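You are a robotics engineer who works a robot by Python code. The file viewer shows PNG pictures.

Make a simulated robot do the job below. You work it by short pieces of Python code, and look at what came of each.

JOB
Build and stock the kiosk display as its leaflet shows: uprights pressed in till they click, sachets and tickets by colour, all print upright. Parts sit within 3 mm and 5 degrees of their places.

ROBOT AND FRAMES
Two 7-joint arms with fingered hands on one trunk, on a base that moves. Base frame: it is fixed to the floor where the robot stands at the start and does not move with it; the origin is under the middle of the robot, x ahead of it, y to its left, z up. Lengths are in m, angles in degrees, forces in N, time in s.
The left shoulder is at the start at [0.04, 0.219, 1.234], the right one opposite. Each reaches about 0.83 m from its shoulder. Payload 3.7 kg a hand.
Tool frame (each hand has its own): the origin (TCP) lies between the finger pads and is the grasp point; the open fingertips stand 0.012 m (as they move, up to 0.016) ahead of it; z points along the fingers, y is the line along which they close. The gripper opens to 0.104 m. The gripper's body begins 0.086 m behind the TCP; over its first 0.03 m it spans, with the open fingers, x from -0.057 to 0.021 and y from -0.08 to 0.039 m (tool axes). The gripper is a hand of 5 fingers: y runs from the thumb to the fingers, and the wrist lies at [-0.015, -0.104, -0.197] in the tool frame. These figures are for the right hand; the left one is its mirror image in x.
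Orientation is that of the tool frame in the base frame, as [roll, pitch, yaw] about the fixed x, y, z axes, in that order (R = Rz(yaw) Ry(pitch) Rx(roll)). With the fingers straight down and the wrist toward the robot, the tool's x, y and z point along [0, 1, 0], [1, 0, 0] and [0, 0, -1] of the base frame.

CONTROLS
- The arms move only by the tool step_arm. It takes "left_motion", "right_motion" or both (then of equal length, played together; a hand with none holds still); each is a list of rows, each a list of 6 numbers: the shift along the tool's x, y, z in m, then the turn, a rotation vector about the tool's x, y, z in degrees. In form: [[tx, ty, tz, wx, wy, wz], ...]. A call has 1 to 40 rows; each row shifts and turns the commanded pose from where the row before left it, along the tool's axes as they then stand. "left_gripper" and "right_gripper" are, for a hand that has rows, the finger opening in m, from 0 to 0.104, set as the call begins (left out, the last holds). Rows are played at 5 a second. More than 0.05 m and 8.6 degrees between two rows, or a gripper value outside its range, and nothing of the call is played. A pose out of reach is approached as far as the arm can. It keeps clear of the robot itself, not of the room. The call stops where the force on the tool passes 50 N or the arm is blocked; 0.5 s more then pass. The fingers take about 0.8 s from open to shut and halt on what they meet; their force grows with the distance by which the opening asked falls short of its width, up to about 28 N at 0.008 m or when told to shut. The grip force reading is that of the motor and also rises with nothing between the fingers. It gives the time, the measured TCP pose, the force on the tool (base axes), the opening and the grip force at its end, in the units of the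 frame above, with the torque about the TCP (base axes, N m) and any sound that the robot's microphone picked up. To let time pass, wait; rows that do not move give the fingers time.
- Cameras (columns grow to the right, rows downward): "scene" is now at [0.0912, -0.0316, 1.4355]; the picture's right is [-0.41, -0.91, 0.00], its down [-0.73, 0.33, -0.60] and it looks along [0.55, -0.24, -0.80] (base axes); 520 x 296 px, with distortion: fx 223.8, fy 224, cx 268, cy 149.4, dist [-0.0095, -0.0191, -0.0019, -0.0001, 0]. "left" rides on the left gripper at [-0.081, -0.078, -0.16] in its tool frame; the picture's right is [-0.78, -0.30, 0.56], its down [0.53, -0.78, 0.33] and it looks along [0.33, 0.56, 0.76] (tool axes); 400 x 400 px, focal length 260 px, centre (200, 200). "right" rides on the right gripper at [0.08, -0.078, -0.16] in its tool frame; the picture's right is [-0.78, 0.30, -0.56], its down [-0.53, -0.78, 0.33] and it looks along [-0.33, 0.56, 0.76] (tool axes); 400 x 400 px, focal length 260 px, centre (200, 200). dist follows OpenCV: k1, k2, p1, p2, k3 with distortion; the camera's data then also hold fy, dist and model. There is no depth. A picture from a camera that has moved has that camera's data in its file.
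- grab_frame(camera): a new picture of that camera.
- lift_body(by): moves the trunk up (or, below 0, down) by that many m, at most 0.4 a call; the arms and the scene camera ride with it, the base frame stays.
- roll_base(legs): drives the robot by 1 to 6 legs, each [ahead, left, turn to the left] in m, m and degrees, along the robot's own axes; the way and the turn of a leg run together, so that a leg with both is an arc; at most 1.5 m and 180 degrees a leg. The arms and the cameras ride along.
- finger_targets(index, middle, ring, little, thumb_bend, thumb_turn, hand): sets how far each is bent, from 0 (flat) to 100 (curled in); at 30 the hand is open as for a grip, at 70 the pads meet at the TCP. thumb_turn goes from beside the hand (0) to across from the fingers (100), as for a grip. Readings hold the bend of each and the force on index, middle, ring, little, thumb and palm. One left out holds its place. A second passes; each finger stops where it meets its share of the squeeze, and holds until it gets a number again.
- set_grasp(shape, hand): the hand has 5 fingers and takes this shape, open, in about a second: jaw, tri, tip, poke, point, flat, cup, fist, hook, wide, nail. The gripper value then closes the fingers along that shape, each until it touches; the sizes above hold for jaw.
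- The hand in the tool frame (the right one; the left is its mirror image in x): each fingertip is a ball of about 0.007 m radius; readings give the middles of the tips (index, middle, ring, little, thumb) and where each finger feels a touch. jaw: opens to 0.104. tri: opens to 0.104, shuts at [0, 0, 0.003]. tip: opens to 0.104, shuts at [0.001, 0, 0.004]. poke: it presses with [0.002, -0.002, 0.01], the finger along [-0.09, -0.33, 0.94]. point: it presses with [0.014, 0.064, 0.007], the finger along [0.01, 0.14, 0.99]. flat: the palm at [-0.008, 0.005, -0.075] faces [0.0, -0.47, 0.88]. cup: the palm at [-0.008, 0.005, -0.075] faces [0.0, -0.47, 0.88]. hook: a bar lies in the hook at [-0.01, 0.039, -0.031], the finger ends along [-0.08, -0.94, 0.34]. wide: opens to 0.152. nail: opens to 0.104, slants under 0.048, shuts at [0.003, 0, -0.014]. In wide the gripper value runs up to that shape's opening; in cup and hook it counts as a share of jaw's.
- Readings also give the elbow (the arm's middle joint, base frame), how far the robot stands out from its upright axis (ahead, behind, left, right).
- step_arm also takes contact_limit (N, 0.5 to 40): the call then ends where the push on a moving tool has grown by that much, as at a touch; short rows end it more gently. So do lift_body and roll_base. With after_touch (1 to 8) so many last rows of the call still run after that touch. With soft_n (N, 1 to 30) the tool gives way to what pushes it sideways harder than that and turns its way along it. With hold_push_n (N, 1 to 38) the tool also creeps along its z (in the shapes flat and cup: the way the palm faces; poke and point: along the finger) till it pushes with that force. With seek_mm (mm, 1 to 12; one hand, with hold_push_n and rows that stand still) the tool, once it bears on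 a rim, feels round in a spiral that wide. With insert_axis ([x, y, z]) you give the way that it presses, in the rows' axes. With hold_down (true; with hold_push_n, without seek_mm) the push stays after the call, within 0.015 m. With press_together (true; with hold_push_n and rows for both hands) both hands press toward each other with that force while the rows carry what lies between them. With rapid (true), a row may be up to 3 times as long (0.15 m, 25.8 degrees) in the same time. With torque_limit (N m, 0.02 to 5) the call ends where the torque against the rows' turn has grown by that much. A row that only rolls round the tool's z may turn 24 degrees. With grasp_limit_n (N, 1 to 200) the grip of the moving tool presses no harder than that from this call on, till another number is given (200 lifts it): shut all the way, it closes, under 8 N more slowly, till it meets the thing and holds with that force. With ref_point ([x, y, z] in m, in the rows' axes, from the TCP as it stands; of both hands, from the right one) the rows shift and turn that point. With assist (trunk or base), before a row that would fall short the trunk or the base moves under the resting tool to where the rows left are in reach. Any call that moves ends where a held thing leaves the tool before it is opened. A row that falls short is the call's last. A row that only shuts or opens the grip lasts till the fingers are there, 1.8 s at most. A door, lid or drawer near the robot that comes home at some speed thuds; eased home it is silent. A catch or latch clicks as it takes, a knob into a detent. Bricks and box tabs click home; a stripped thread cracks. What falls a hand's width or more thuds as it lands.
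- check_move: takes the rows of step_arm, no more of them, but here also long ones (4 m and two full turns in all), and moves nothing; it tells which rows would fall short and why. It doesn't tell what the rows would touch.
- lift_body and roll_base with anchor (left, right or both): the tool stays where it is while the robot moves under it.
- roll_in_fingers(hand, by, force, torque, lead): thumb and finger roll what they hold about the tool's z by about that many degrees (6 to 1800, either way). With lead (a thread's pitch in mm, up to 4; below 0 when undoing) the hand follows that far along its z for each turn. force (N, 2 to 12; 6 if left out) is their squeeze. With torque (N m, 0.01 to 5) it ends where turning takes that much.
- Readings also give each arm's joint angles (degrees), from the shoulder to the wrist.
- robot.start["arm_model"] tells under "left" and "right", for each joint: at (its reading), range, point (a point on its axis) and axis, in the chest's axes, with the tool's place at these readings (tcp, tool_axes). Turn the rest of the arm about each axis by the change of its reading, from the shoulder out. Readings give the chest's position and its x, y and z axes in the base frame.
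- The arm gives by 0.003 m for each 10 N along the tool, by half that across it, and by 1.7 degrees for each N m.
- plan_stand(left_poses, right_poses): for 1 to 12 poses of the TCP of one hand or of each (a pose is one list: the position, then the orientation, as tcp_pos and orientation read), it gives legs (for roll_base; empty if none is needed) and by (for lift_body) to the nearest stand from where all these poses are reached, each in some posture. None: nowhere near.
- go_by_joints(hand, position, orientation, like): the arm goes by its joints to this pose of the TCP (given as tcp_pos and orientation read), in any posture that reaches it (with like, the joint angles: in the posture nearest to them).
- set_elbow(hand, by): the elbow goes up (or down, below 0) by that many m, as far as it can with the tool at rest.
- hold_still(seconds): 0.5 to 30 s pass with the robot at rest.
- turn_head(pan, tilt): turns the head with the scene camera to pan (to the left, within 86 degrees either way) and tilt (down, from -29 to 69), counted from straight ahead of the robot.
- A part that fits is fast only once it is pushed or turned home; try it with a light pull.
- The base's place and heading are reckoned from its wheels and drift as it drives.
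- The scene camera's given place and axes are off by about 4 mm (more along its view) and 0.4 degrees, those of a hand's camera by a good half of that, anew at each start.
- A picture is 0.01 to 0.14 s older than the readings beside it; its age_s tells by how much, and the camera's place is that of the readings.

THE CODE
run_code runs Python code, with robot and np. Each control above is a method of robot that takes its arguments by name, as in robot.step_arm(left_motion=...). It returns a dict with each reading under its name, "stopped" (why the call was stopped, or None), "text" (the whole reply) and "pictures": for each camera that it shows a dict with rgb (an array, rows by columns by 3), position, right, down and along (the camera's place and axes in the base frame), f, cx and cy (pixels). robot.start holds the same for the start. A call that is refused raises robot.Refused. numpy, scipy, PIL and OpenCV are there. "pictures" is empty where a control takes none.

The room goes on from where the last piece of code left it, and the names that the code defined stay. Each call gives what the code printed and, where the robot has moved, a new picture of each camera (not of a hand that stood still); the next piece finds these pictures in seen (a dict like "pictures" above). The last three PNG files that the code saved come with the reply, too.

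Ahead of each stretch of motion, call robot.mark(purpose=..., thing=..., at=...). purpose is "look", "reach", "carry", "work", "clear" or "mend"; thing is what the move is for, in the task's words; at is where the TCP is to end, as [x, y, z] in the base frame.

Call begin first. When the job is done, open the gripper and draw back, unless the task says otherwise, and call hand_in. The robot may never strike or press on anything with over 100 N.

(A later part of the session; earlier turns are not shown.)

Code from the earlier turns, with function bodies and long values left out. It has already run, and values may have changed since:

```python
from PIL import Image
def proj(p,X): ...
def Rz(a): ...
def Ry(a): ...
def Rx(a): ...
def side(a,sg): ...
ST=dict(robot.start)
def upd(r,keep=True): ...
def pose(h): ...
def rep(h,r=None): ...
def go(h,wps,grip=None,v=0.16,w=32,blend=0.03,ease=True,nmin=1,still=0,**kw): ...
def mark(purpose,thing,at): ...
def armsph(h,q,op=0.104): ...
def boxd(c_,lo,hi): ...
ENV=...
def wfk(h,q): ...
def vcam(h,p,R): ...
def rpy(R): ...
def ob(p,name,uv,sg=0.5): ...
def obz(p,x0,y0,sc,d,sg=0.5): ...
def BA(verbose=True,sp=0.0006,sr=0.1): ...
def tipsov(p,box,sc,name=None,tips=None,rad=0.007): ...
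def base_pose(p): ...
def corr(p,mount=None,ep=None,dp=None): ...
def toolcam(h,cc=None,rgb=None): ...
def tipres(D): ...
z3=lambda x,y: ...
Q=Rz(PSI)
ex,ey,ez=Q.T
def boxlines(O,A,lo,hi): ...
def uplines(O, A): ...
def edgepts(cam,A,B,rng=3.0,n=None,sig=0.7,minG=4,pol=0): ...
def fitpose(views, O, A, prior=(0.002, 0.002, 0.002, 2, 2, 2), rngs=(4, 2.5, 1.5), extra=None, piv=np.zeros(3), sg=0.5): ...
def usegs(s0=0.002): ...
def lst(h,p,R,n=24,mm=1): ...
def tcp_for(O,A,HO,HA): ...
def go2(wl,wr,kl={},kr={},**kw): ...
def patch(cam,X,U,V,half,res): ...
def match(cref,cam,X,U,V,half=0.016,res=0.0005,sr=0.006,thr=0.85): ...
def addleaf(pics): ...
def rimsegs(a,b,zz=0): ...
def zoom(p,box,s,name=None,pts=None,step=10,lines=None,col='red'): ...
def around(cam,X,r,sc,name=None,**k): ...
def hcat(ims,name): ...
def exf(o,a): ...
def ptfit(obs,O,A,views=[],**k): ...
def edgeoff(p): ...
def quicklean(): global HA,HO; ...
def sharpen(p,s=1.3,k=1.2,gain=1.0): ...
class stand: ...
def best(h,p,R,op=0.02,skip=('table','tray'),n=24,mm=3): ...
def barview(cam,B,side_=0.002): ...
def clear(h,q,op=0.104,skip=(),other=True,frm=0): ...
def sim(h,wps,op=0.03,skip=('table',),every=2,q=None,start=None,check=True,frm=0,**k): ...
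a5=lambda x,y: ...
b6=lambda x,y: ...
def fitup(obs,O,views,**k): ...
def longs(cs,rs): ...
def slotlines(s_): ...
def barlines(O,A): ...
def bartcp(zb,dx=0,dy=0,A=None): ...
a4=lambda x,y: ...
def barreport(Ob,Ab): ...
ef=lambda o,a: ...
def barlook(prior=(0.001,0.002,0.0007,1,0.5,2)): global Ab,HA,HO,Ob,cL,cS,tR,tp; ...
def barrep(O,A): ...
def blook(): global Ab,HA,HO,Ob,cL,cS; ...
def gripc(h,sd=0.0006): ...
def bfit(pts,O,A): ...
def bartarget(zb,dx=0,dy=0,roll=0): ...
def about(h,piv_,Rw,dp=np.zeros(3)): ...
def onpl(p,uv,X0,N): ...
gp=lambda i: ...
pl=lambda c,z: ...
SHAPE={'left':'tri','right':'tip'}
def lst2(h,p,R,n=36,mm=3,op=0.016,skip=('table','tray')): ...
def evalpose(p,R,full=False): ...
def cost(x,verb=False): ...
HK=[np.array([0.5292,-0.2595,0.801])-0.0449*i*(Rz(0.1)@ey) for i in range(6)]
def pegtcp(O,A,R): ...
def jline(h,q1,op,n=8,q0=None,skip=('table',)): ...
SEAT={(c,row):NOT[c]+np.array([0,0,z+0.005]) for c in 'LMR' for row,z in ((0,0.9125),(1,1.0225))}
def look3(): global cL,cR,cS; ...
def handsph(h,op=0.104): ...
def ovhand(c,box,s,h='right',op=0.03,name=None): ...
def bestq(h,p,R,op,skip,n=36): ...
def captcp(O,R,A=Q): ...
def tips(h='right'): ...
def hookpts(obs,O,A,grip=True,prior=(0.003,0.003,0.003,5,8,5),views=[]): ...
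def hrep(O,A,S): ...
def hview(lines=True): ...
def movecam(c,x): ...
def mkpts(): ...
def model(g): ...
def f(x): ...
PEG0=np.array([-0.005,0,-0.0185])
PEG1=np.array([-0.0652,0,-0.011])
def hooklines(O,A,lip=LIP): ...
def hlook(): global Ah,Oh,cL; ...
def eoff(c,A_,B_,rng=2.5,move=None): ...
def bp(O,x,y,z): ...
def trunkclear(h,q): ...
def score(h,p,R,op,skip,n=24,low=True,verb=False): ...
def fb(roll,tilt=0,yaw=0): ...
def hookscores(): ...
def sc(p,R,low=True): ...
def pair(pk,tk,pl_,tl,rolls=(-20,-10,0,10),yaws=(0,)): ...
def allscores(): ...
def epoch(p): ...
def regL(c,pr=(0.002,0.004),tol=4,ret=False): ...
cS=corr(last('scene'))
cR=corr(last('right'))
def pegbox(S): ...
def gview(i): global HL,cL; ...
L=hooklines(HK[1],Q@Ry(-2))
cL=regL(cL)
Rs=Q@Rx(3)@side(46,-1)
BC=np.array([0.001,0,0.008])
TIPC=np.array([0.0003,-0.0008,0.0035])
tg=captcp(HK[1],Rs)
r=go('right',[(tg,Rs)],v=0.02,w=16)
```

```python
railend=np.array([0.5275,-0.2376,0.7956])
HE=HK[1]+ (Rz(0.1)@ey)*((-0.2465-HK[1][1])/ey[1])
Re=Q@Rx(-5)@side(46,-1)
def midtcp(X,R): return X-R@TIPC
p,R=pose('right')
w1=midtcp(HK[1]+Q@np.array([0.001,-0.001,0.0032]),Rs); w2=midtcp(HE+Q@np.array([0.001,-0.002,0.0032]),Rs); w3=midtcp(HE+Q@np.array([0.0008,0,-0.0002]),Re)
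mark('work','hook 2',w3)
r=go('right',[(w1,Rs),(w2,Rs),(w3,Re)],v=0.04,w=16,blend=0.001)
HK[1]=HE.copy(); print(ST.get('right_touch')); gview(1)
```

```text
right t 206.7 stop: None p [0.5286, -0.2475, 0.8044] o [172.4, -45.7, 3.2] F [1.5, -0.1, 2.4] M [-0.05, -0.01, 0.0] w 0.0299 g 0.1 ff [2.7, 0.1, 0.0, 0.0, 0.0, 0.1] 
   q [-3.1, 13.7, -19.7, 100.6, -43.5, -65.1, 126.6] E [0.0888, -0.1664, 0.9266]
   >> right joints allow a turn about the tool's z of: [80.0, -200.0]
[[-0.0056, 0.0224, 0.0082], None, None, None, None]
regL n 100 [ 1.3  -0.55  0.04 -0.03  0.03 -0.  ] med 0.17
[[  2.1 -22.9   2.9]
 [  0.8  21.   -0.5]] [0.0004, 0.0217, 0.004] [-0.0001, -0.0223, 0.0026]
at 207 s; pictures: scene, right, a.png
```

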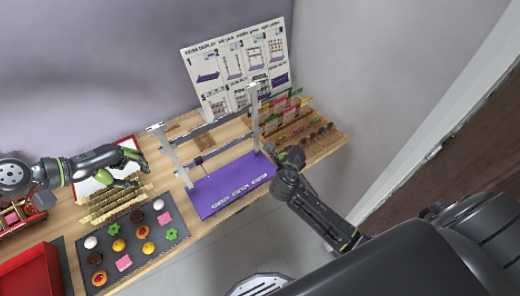

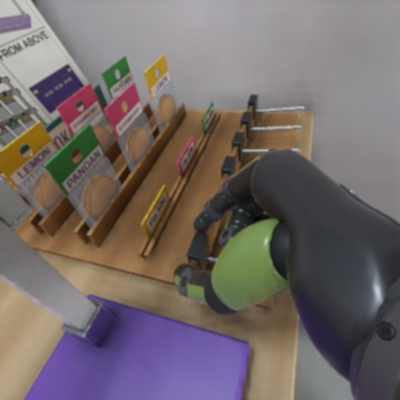

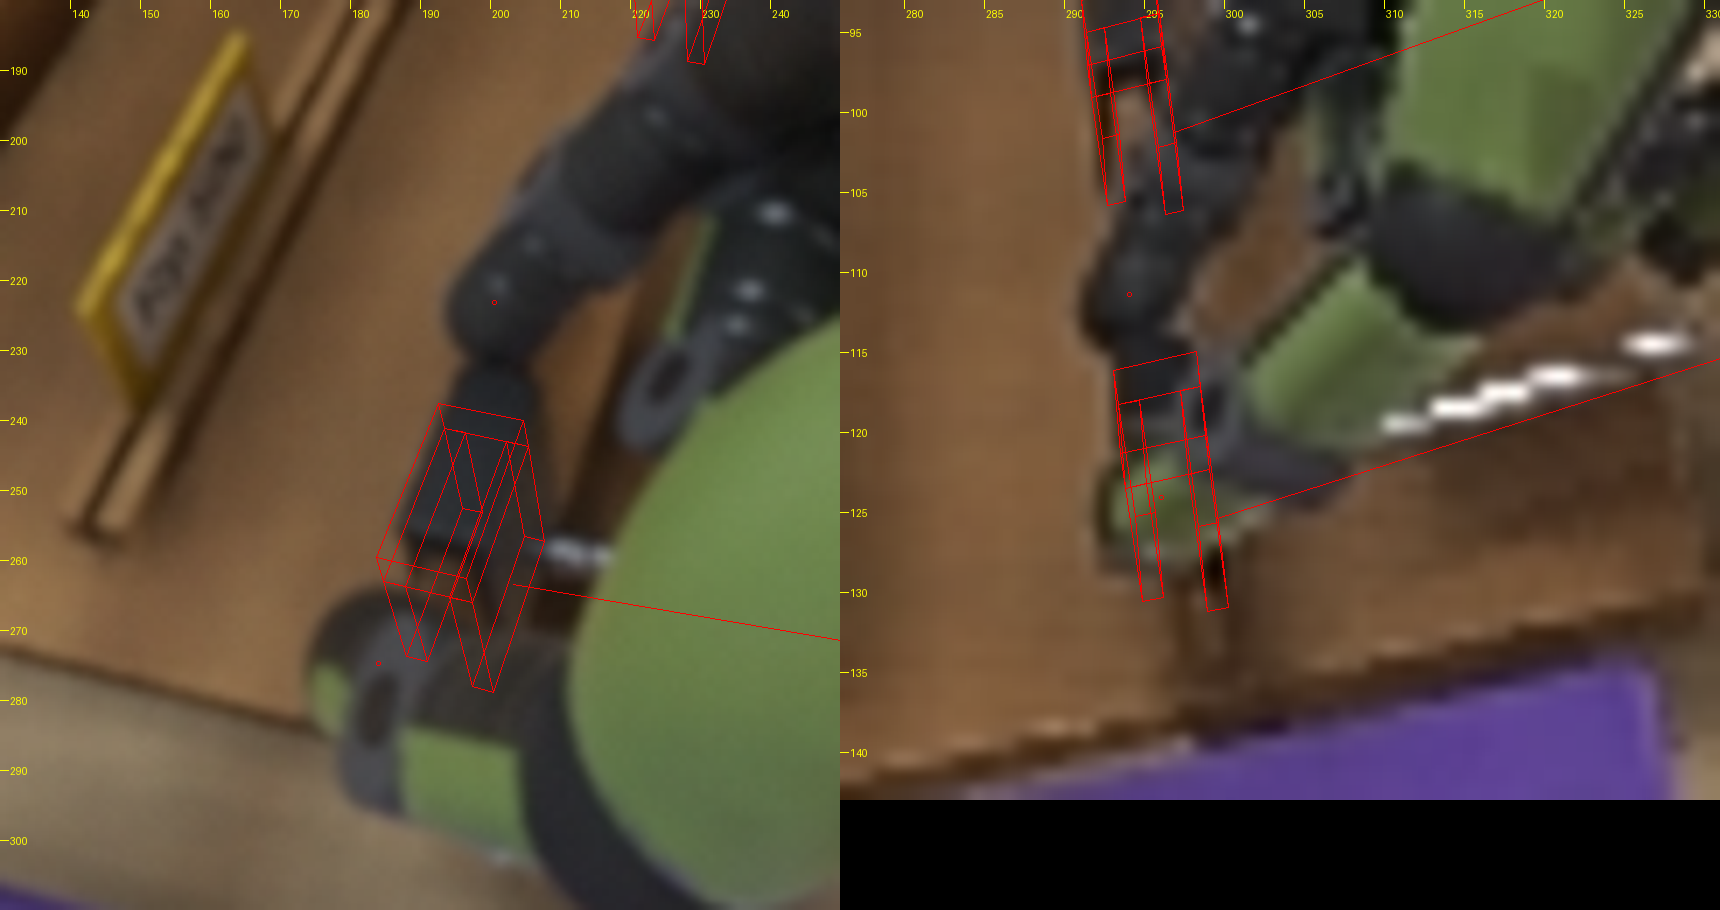

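```python
Re=Q@Rx(-4)@side(52,-1)
w3=midtcp(HE+Q@np.array([0.0014,0.0,-0.0004]),Re)
mark('reach','hook 2',w3)
r=go('right',[(w3,Re)],v=0.01,w=12)
print(ST.get('right_touch')); gview(1)
```

```text
right t 208.1 stop: None p [0.5283, -0.2476, 0.8013] o [173.3, -51.9, 3.1] F [0.2, 0.8, 6.3] M [-0.08, -0.02, -0.03] w 0.0305 g 0.1 ff [5.2, 0.0, 0.1, 0.0, 0.0, 0.1] 
   q [-5.4, 13.9, -19.1, 99.4, -47.8, -58.8, 134.7] E [0.0774, -0.1644, 0.9277]
   >> right joints allow a turn about the tool's z of: [90.0, -210.0]
[[-0.0053, 0.0228, 0.008], None, None, None, None]
regL n 100 [ 1.27 -0.51  0.01 -0.04  0.03  0.  ] med 0.18
[[  2.1 -23.   -0.3]
 [  0.6  21.   -3. ]] [0.0004, 0.0217, 0.004] [-0.0001, -0.0223, 0.0026]
at 208 s; pictures: scene, right, a.png
```

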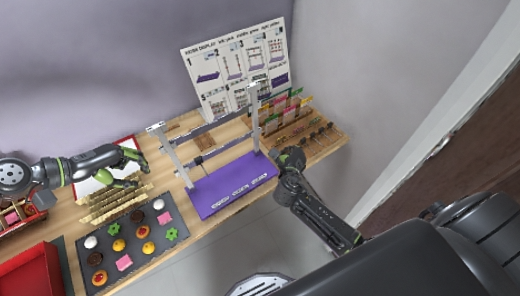

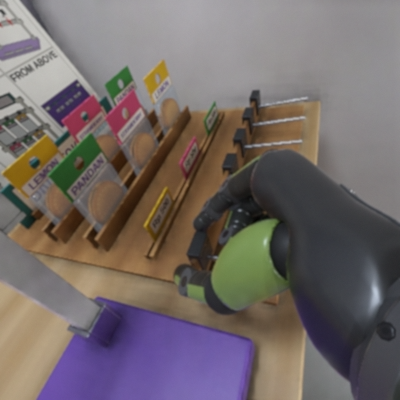

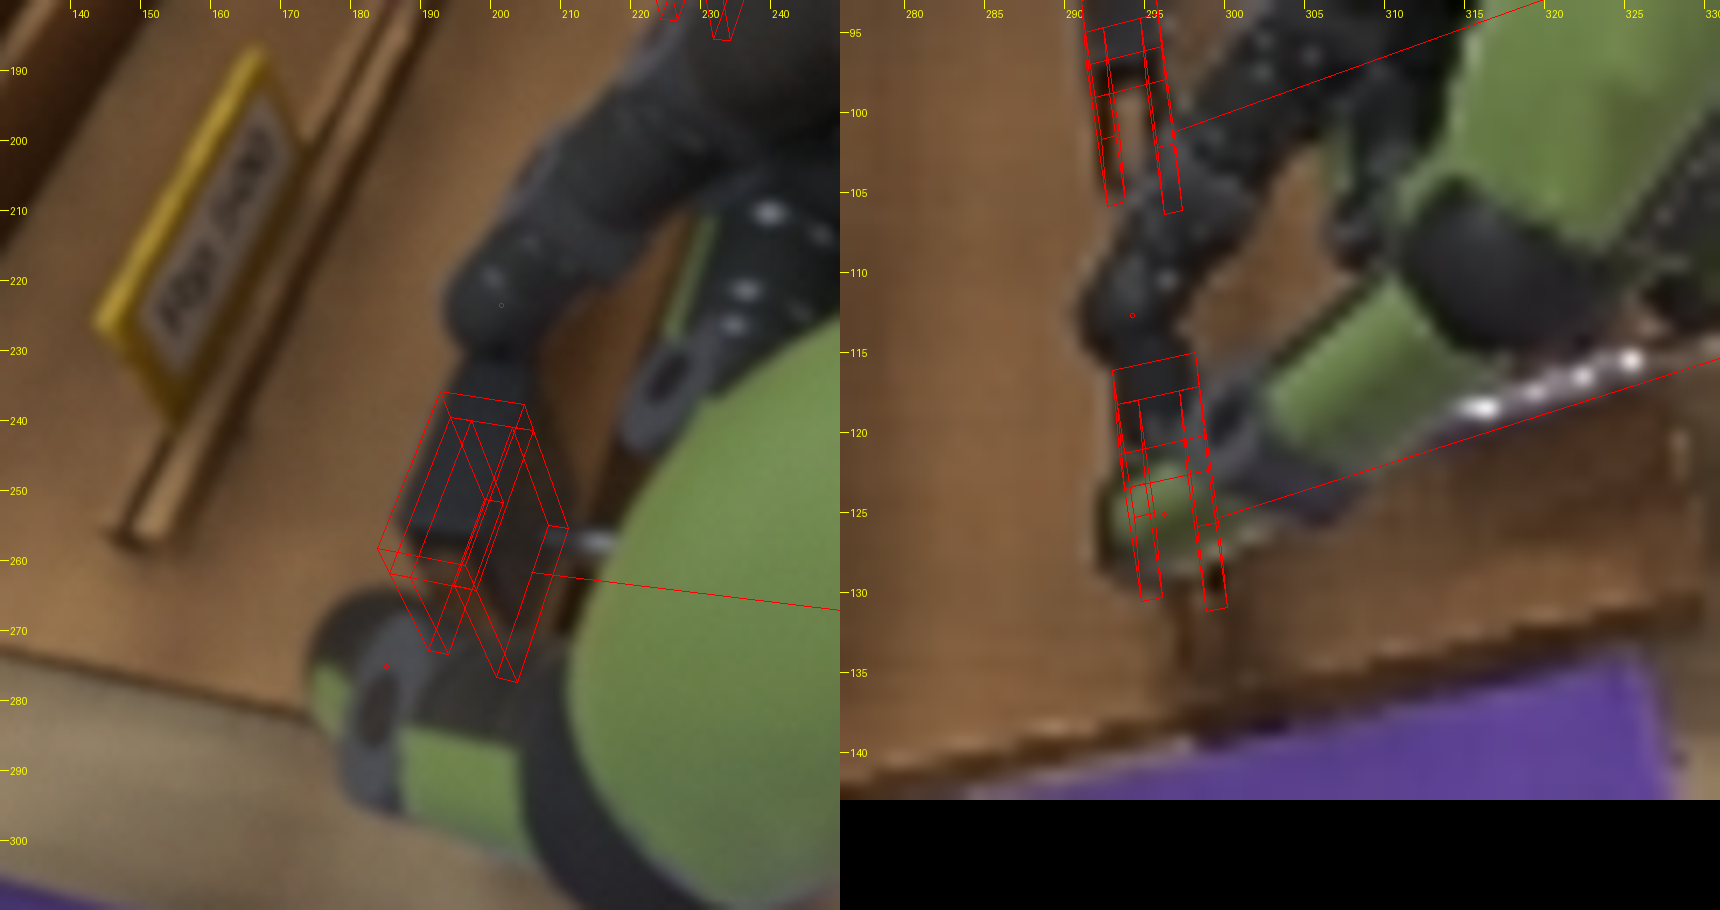

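```python
import inspect
look3(); cL=regL(cL); T=tips()
rep('right')
print(((T-HE)@Q*1e3).round(1))
HL=hooklines(HE,Q@Ry(-2))
u=proj(cL,HE).round().astype(int)
a=zoom(cR,(130,180,250,310),7,step=10,lines=HL,pts=T[[0,4]]); b=zoom(cL,(u[0]-20,u[1]-25,u[0]+35,u[1]+25),16,step=5,pts=T[[0,4]],lines=HL); hcat([a,b],'a.png')
hcat([Image.fromarray(cS['rgb']).resize((1040,592)),Image.fromarray(cL['rgb']).resize((600,600)),Image.fromarray(cR['rgb']).resize((600,600))],'b.png')
print(TIPC,BC,PEG0,PEG1,HE)
```

```text
regL n 100 [ 1.28 -0.5   0.01 -0.04  0.03 -0.  ] med 0.18
right t 208.1 stop: None p [0.5283, -0.2476, 0.8013] o [173.3, -51.9, 3.1] F [0.2, 0.8, 6.3] M [-0.08, -0.02, -0.03] w 0.0305 g 0.1 ff [5.2, 0.0, 0.1, 0.0, 0.0, 0.1] 
   q [-5.4, 13.9, -19.1, 99.4, -47.8, -58.8, 134.7] E [0.0774, -0.1644, 0.9277]
[[  2.1 -23.   -0.3]
 [-43.8   5.1  21.3]
 [-59.2   7.1  13.8]
 [-72.2   7.3   9.6]
 [  0.6  21.   -3. ]]
[ 0.0003 -0.0008  0.0035] [0.001 0.    0.008] [-0.005   0.     -0.0185] [-0.0652  0.     -0.011 ] [ 0.5297 -0.2465  0.801 ]
at 208 s; pictures: a.png
```

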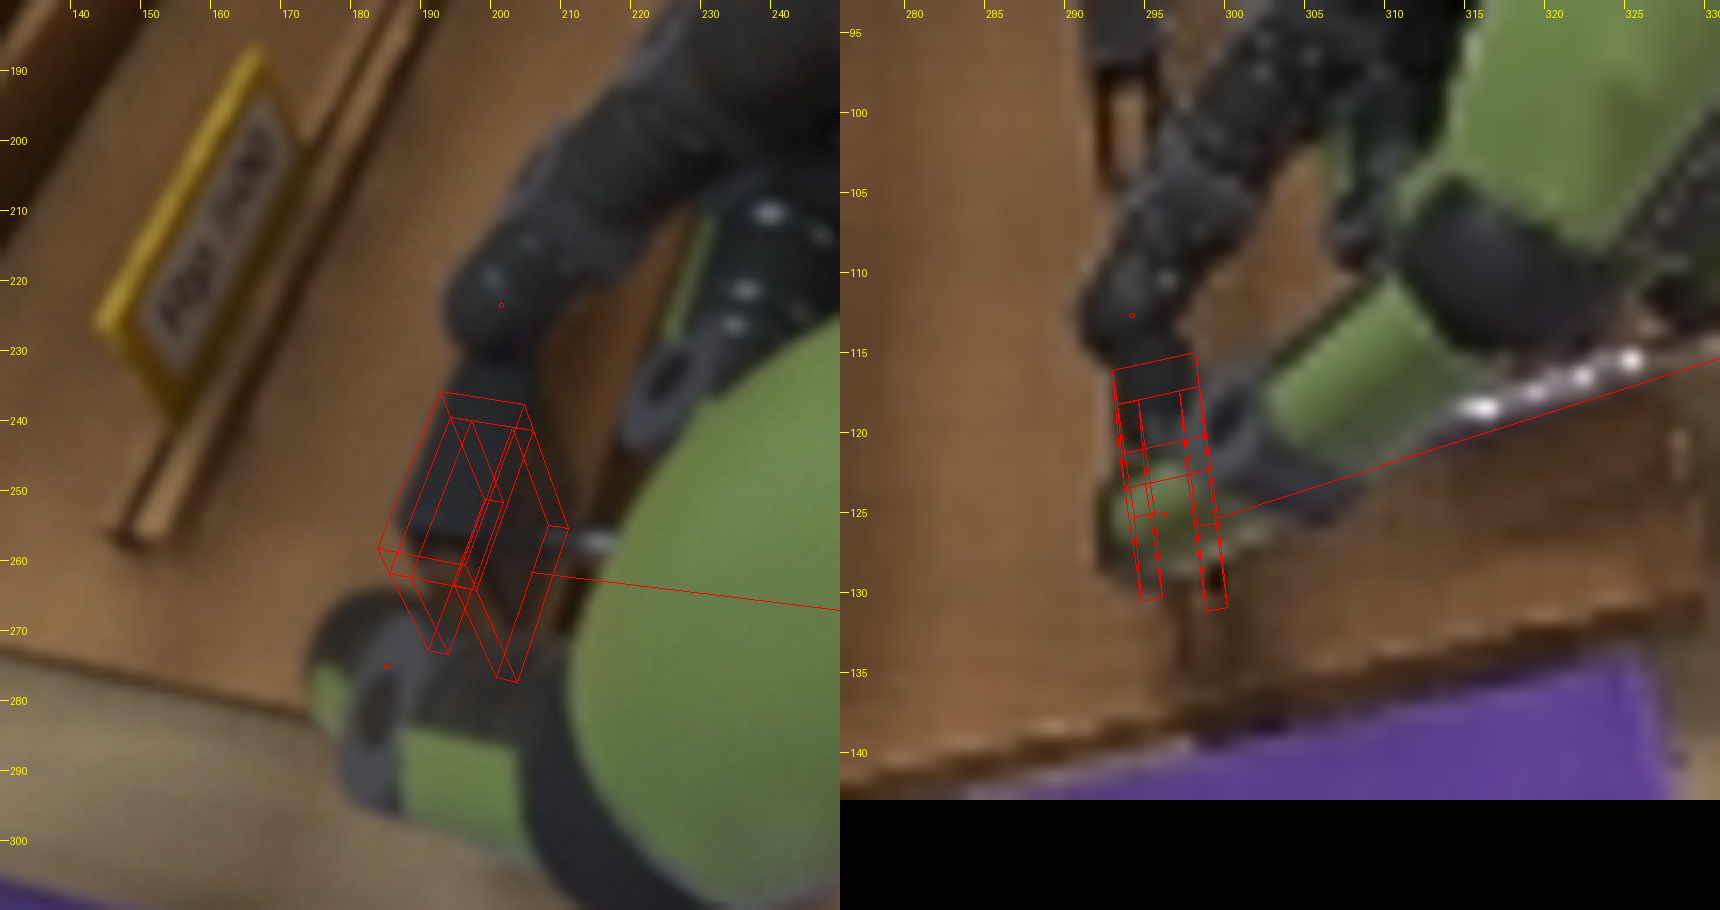

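```python
p,R=pose('right')
mark('reach','hook 2',p+[0,0,0.0012])
rw=[list(map(float,np.r_[R.T@np.array([0,0,0.0012]),0,0,0]))]+[[0.]*6]*2
r=upd(robot.step_arm(right_motion=rw)); rep('right',r)
T=tips(); print(((T-HE)@Q*1e3).round(1)[[0,4]])
```

```text
right t 208.8 stop: None p [0.5292, -0.2455, 0.8032] o [173.1, -52.0, 3.4] F [1.4, -0.3, 5.4] M [-0.15, -0.03, 0.02] w 0.0305 g 0.0 ff [6.4, 0.0, 0.0, 0.0, 0.0, 0.1] 
   q [-5.4, 13.9, -19.0, 99.4, -47.7, -58.7, 134.7] E [0.0767, -0.1629, 0.9286]
   >> right joints allow a turn about the tool's z of: [90.0, -210.0]
[[  2.9 -20.8   1.7]
 [  1.4  23.1  -1.1]]
at 209 s; pictures: scene
```

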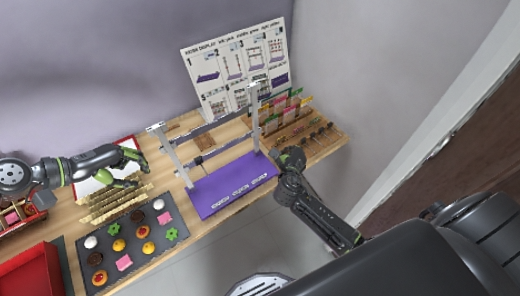

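```python
print(r['text'])
look3(); cL=regL(cL); T=tips()
u=proj(cL,HE).round().astype(int)
a=zoom(cR,(130,180,250,310),7,step=10,lines=HL,pts=T[[0,4]]); b=zoom(cL,(u[0]-20,u[1]-25,u[0]+35,u[1]+25),16,step=5,pts=T[[0,4]],lines=HL); hcat([a,b],'a.png')
```

```text
time_s: 208.8
left_tcp_pos: [0.6026, 0.1567, 0.9563]
left_orientation: [163.2, 15.1, 17.5]
left_contact_force: [0.2, -0.2, 0.6]
left_mean force: [0.13, 0.0, -0.07]
left_ft_torque: [-0.04, 0.02, 0.01]
left_width: 0.0241
left_grip_force: 0.0
left_shape: tri
left_bend: [61.0, 61.0, 95.0, 96.0, 60.0, 100.0]
left_finger forces: [0.0, 0.0, 0.0, 0.1, 0.0, 0.1]
left_fingertips: [[-0.0082, 0.0189, 0.0042], [0.0081, 0.0186, 0.004], [0.0253, -0.0072, -0.0558], [0.0372, -0.0085, -0.062], [-0.0002, -0.0202, 0.0028]]
left_joint angles: [71.8, 58.6, -89.7, 99.0, 123.4, -33.4, -38.9]
left_elbow: [0.4296, 0.5435, 1.1791]
right_tcp_pos: [0.5292, -0.2455, 0.8032]
right_orientation: [173.1, -52.0, 3.4]
right_contact_force: [1.4, -0.3, 5.4]
right_mean force: [0.03, 0.05, 4.88]
right_ft_torque: [-0.15, -0.03, 0.02]
right_width: 0.0305
right_grip_force: 0.0
right_shape: tip
right_bend: [59.0, 93.0, 95.0, 96.0, 58.0, 100.0]
right_finger forces: [6.4, 0.0, 0.0, 0.0, 0.0, 0.1]
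right_fingertips: [[0.0004, 0.0217, 0.004], [-0.0092, -0.0047, -0.0466], [-0.0244, -0.0073, -0.0543], [-0.0357, -0.0078, -0.062], [-0.0001, -0.0223, 0.0026]]
right_touch: [[-0.0054, 0.0225, 0.0084], -, -, -, -]
right_joint angles: [-5.4, 13.9, -19.0, 99.4, -47.7, -58.7, 134.7]
right_elbow: [0.0767, -0.1629, 0.9286]
right joints allow a turn about the tool's z of: [90.0, -210.0]
trunk travel left (down, up): [-0.474, -0.002]
robot x, y, heading: [0.1168, 0.1244, -13.1]
stands out: [0.541, 0.286, 0.547, 0.354]
chest position: [0.113, 0.1247, 1.2353]
chest axes: [[0.9742, -0.2259, -0.0012], [0.2259, 0.9742, -0.0011], [0.0014, 0.0008, 1.0]]
head pan, tilt: [-24.0, 53.1]
regL n 100 [ 1.33 -0.43 -0.02 -0.05  0.03 -0.01] med 0.16
at 209 s; pictures: a.png
```

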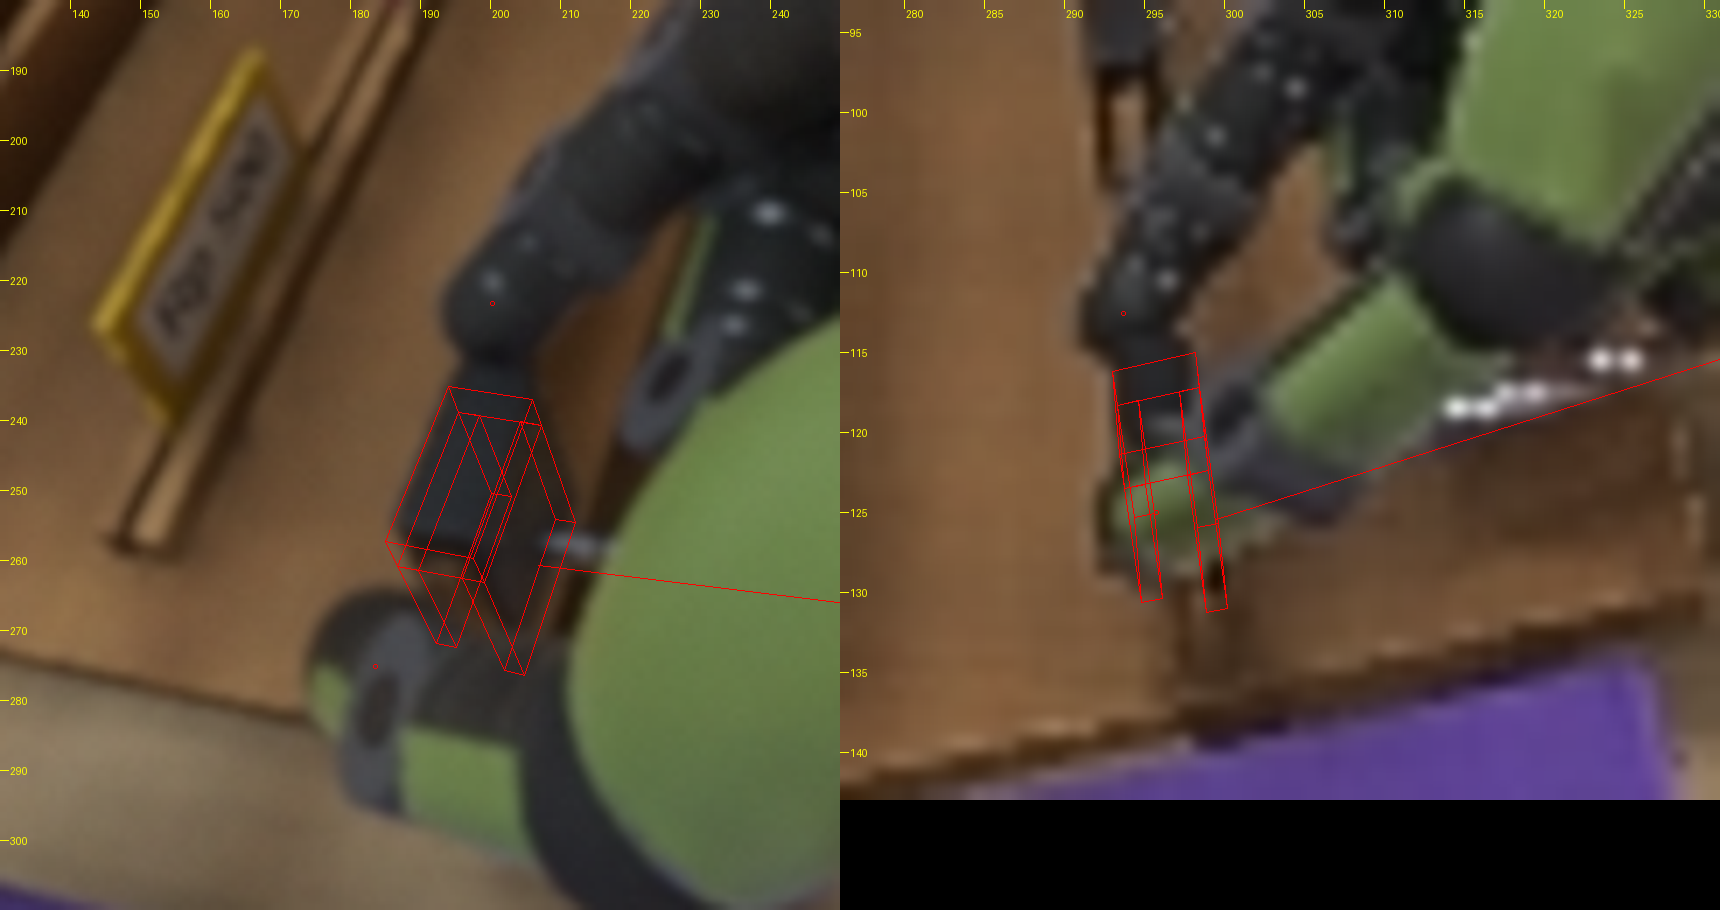

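```python
p,R=pose('right')
rw=[list(map(float,np.r_[R.T@np.array([0,0,0.0012]),0,0,0]))]+[[0.]*6]*2
r=upd(robot.step_arm(right_motion=rw)); rep('right',r); print(ST['right_mean force'],ST['right_touch'])
T=tips(); print(((T-HE)@Q*1e3).round(1)[[0,4]])
look3(); cL=regL(cL)
a=zoom(cR,(130,180,250,310),7,step=10,lines=HL,pts=T[[0,4]]); b=zoom(cL,(u[0]-20,u[1]-25,u[0]+35,u[1]+25),16,step=5,pts=T[[0,4]],lines=HL); hcat([a,b],'a.png')
```

```text
right t 209.5 stop: None p [0.5282, -0.2471, 0.8026] o [173.4, -51.9, 3.1] F [0.5, 1.3, 2.7] M [-0.04, -0.01, -0.01] w 0.0285 g 0.2 ff [3.0, 0.1, 0.1, 0.1, 0.1, 0.0] 
   q [-5.4, 13.9, -19.0, 99.6, -47.4, -58.9, 134.3] E [0.0745, -0.162, 0.9237]
   >> right joints allow a turn about the tool's z of: [90.0, -210.0]
[-0.47, 0.65, 2.95] [[-0.0058, 0.0221, 0.0085], None, None, None, None]
[[  2.  -22.5   1. ]
 [  0.5  21.5  -1.7]]
regL n 102 [ 1.32 -0.38 -0.07 -0.06  0.05 -0.01] med 0.13
at 210 s; pictures: scene, a.png
```

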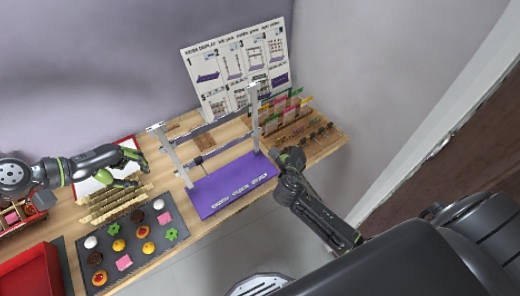

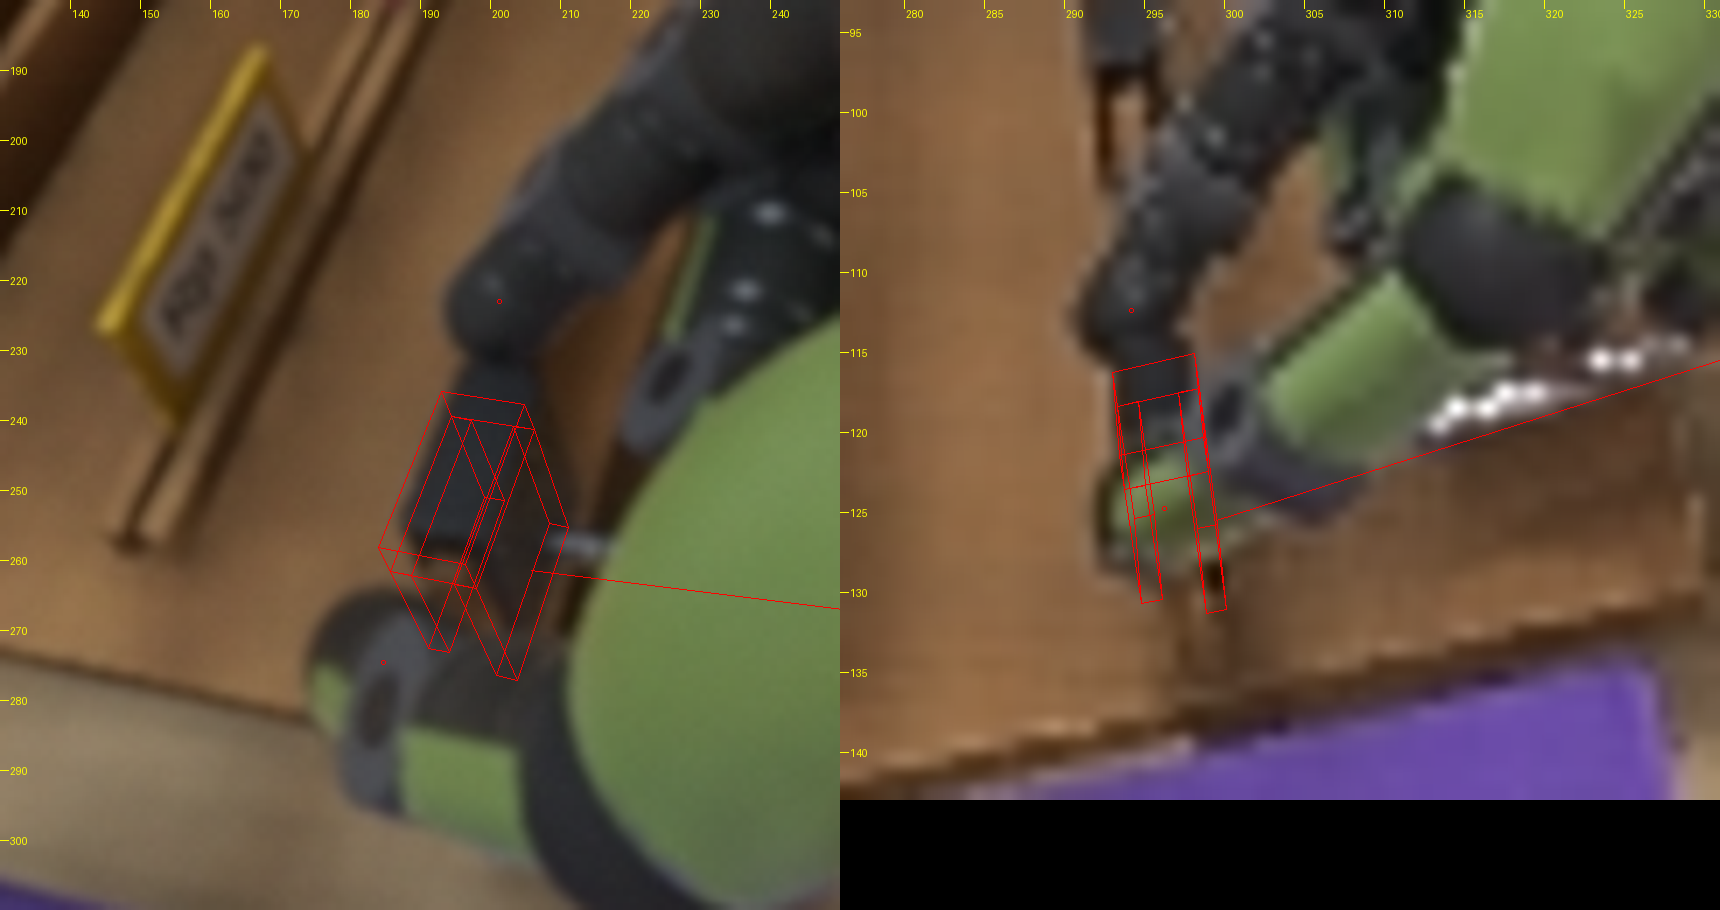

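```python
p,R=pose('right')
rw=[list(map(float,np.r_[R.T@(Q@np.array([-0.0005,0,0.0007])),0,0,0]))]+[[0.]*6]*7
r=upd(robot.step_arm(right_motion=rw,right_gripper=0.0,grasp_limit_n=6)); rep('right',r); print(ST['right_mean force'],ST['right_touch'],ST['right_fingertips'])
T=tips(); print(((T-HE)@Q*1e3).round(1)[[0,4]])
look3(); cL=regL(cL)
a=zoom(cR,(130,180,250,310),7,step=10,lines=HL,pts=T[[0,4]]); b=zoom(cL,(u[0]-20,u[1]-25,u[0]+35,u[1]+25),16,step=5,pts=T[[0,4]],lines=HL); hcat([a,b],'a.png')
```

```text
right t 211.9 stop: None p [0.5261, -0.2486, 0.8042] o [173.6, -51.9, 3.0] F [0.7, 0.3, 1.1] M [-0.04, 0.0, 0.01] w 0.019 g 3.2 ff [4.8, 0.1, 0.0, 0.0, 2.9, 0.1] 
   q [-5.5, 13.9, -18.9, 99.9, -47.3, -59.0, 134.3] E [0.0744, -0.1629, 0.9284]
   >> right joints allow a turn about the tool's z of: [90.0, -210.0]
[0.58, 0.16, 1.43] [[-0.0021, 0.0113, 0.006], None, None, None, [-0.0002, -0.0118, 0.0028]] [[0.0004, 0.0146, 0.0038], [-0.0083, -0.0044, -0.0548], [-0.0254, -0.0066, -0.0594], [-0.0356, -0.0071, -0.0661], [-0.0003, -0.018, 0.0035]]
[[ -0.2 -16.9   2.2]
 [ -1.   15.6  -0.4]]
regL n 102 [ 1.33 -0.44 -0.06 -0.06  0.06 -0.01] med 0.13
at 212 s; pictures: scene, right, a.png
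```

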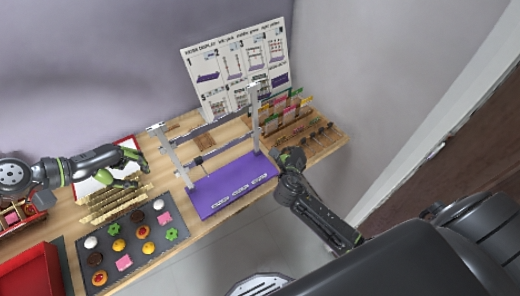

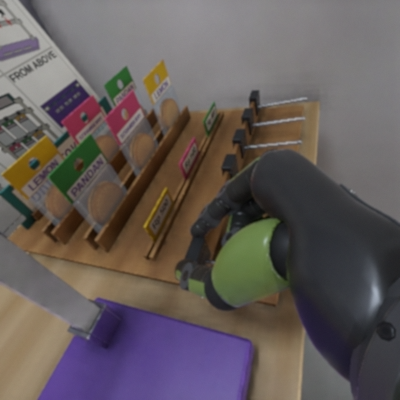

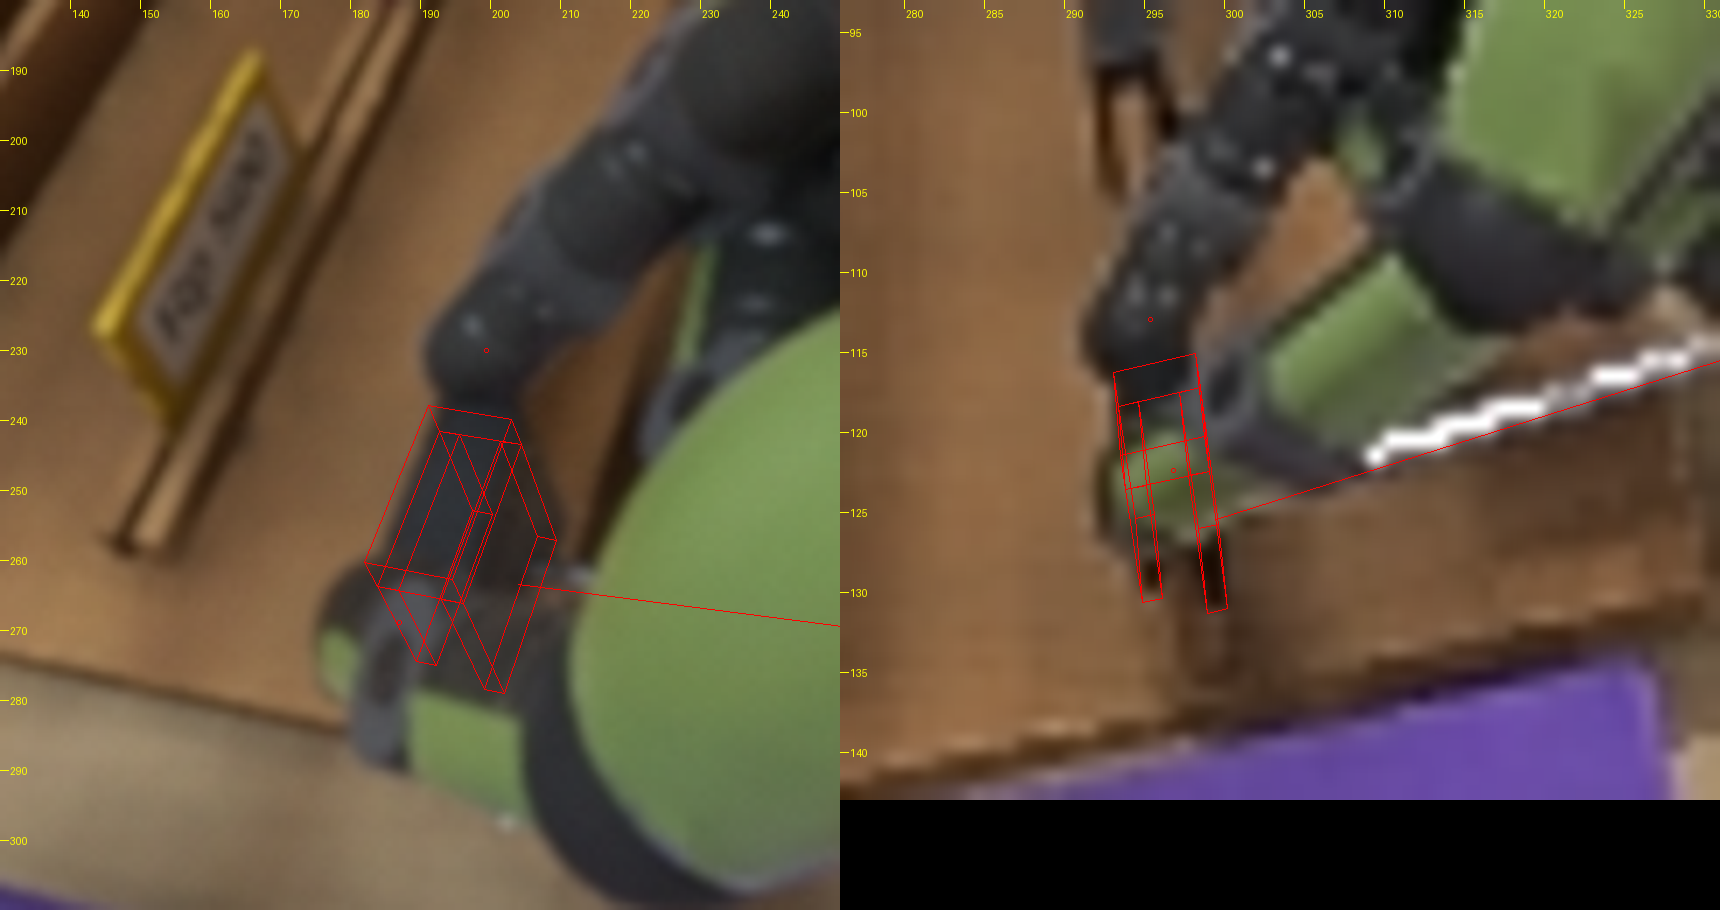

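```python
p,R=pose('right')
mark('carry','hook 2',p+[0,0,0.03])
rw=[list(map(float,np.r_[R.T@np.array([0,0,d]),0,0,0])) for d in (0.002,0.003,0.004)]
r=upd(robot.step_arm(right_motion=rw)); rep('right',r); print(ST['right_touch'],ST['right_fingertips'])
T=tips(); print(((T-HE)@Q*1e3).round(1)[[0,4]])
look3(); cL=regL(cL); HL=hooklines(HE+[0,0,0.008],Q@Ry(-2))
a=zoom(cR,(130,180,250,310),7,step=10,lines=HL,pts=T[[0,4]]); b=zoom(cL,(u[0]-20,u[1]-25,u[0]+35,u[1]+25),16,step=5,pts=T[[0,4]],lines=HL); hcat([a,b],'a.png')
```

```text
right t 212.8 stop: None p [0.5262, -0.2489, 0.8118] o [173.8, -51.8, 2.7] F [1.4, -0.4, -0.3] M [-0.01, 0.0, -0.01] w 0.0185 g 2.9 ff [2.6, 0.0, 0.0, 0.0, 2.8, 0.0] 
   q [-5.8, 14.1, -18.6, 101.6, -46.4, -59.9, 132.8] E [0.0749, -0.1646, 0.9273]
   >> right joints allow a turn about the tool's z of: [90.0, -210.0]
[[0.0004, 0.0098, 0.0038], None, None, None, [-0.0006, -0.0127, 0.0021]] [[0.0004, 0.0146, 0.0038], [-0.0083, -0.0044, -0.0548], [-0.0254, -0.0066, -0.0594], [-0.0356, -0.0071, -0.0661], [-0.0003, -0.018, 0.0035]]
[[ -0.1 -17.2   9.8]
 [ -0.8  15.3   7.2]]
regL n 102 [ 1.3  -0.39 -0.07 -0.05  0.04 -0.01] med 0.13
at 213 s; pictures: scene, right, a.png
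```

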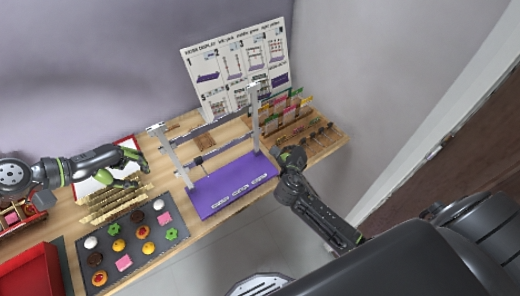

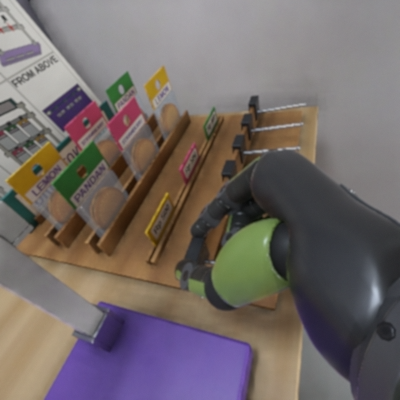

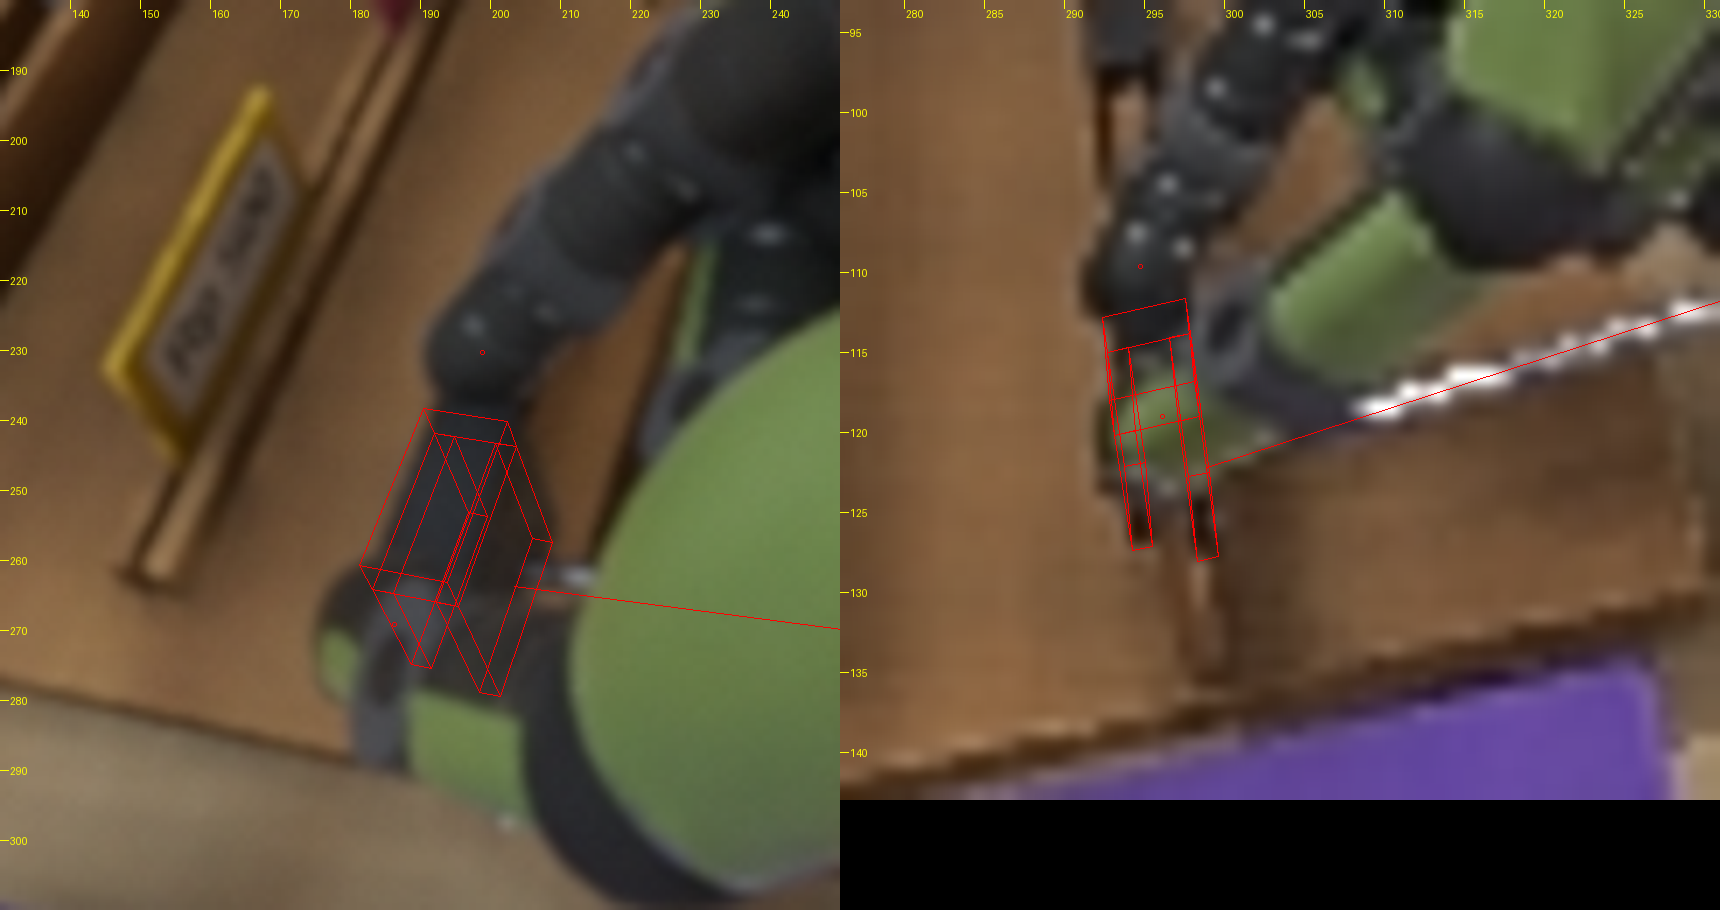

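```python
p,R=pose('right')
Oh=HE+np.array([0,0,0.008]); Ah=Q@Ry(-2)
HO=R.T@(Oh-p); HA=R.T@Ah
print(HO, list(SEAT.keys()), list(ENV.keys()) if isinstance(ENV,dict) else type(ENV))
S=SEAT[('M',0)] if ('M',0) in SEAT else None; print(S)
print(SHAPE)
```

```text
[ 0.     -0.0027  0.0043] [('L', 0), ('L', 1), ('M', 0), ('M', 1), ('R', 0), ('R', 1)] ['table', 'backwall', 'tray', 'post', 'rwall', 'rwall2', 'upL', 'upR', 'barU', 'barL', 'dbase', 'left clutter', 'hook1', 'hook2', 'hook3', 'hook4', 'hook5', 'tickets', 'pegL0']
[ 0.5926 -0.0593  0.9167]
{'left': 'tri', 'right': 'tip'}
at 213 s; pictures: none, as the robot has not moved
```

```python
S=SEAT[('M',0)]
pM,RM=tcp_for(S+Q@np.array([-0.012,0,0.0205]),Q@Ry(1),HO,HA)
print(pM,rpy(RM))
W=[(p+[0,0,0.028],R),(np.array([0.52,-0.24,0.885]),R),(pM+Q@np.array([-0.05,-0.04,0.012]),RM),(pM,RM)]
sim('right',W,op=0.02,skip=('table','tray','hook1','tickets'),v=0.12)
```

```text
[ 0.5773 -0.0612  0.9402] [174.1889362759885, -48.810289972084874, 2.4006279412066256]
15 rows: every row is in reach
   [ 0.526 -0.249  0.812] [ -6  14 -18 101 -46 -60 133] e0.000 E [ 0.07 -0.16  0.93] (0.03, 'dbase:12')
   [ 0.526 -0.249  0.831] [ -5  15 -18 105 -44 -62 130] e0.000 E [ 0.07 -0.17  0.93] (0.046, 'dbase:12')
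   [ 0.522 -0.241  0.875] [ -5  15 -18 114 -41 -69 123] e0.000 E [ 0.08 -0.17  0.93] (0.051, 'upR:12')
   [ 0.521 -0.206  0.901] [ -4  11 -22 118 -44 -75 119] e0.000 E [ 0.09 -0.15  0.92] (0.047, 'upR:12')
   [ 0.523 -0.163  0.922] [ -2   6 -27 120 -49 -82 115] e0.000 E [ 0.1  -0.12  0.92] (0.045, 'upR:0')
   [ 0.525 -0.121  0.942] [  0   0 -32 120 -54 -88 112] e0.000 E [ 0.12 -0.09  0.92] (0.05, 'upR:0')
   [ 0.545 -0.085  0.948] [  4  -5 -36 115 -58 -90 113] e0.000 E [ 0.15 -0.06  0.92] (0.039, 'barL:12')
   [ 0.574 -0.064  0.941] [  8  -9 -36 107 -59 -89 116] e0.000 E [ 0.17 -0.05  0.93] (0.015, 'barL:12')
   [ 0.577 -0.061  0.94 ] [  8  -9 -36 106 -59 -89 116] e0.000 E [ 0.18 -0.05  0.93] (0.013, 'barL:12')
at 213 s; pictures: scene
```

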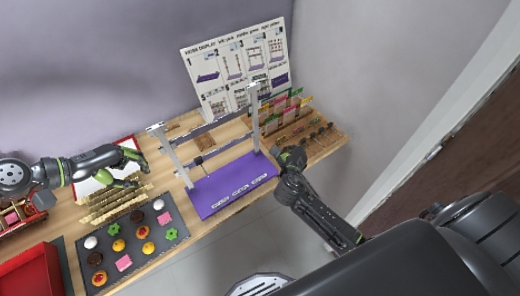

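```python
rw=[list(map(float,np.r_[R.T@np.array([0,0,d]),0,0,0])) for d in (0.001,0.002,0.002,0.002)]
r=upd(robot.step_arm(right_motion=rw,right_gripper=0.0,grasp_limit_n=9)); rep('right',r); print(ST['right_touch'],ST['right_fingertips'])
T=tips(); print(((T-HE)@Q*1e3).round(1)[[0,4]])
look3(); cL=regL(cL); p,R=pose('right'); HL=hooklines(p+R@HO,R@HA)
a=zoom(cR,(130,180,250,310),7,step=10,lines=HL,pts=T[[0,4]]); b=zoom(cL,(u[0]-20,u[1]-25,u[0]+45,u[1]+25),16,step=5,pts=T[[0,4]],lines=HL); hcat([a,b],'a.png')
```

```text
right t 213.9 stop: None p [0.5276, -0.2465, 0.8181] o [173.8, -51.8, 2.7] F [-0.2, 0.5, 0.4] M [-0.02, 0.01, 0.02] w 0.0166 g 3.9 ff [3.4, 0.0, 0.0, 0.1, 3.6, 0.0] 
   q [-5.6, 14.0, -18.5, 102.9, -45.8, -60.8, 131.5] E [0.0747, -0.1647, 0.9268]
   >> right joints allow a turn about the tool's z of: [90.0, -210.0]
[[-0.0001, 0.01, 0.0038], None, None, None, [0.0002, -0.013, 0.0027]] [[0.0014, 0.0152, 0.0048], [-0.008, -0.0033, -0.0547], [-0.0257, -0.0058, -0.0621], [-0.0367, -0.0067, -0.0671], [-0.0003, -0.0188, 0.0034]]
[[  2.6 -15.4  16.3]
 [  0.4  18.5  13.5]]
regL n 102 [ 1.32 -0.29 -0.05 -0.08  0.02 -0.04] med 0.14
at 214 s; pictures: scene, right, a.png
```

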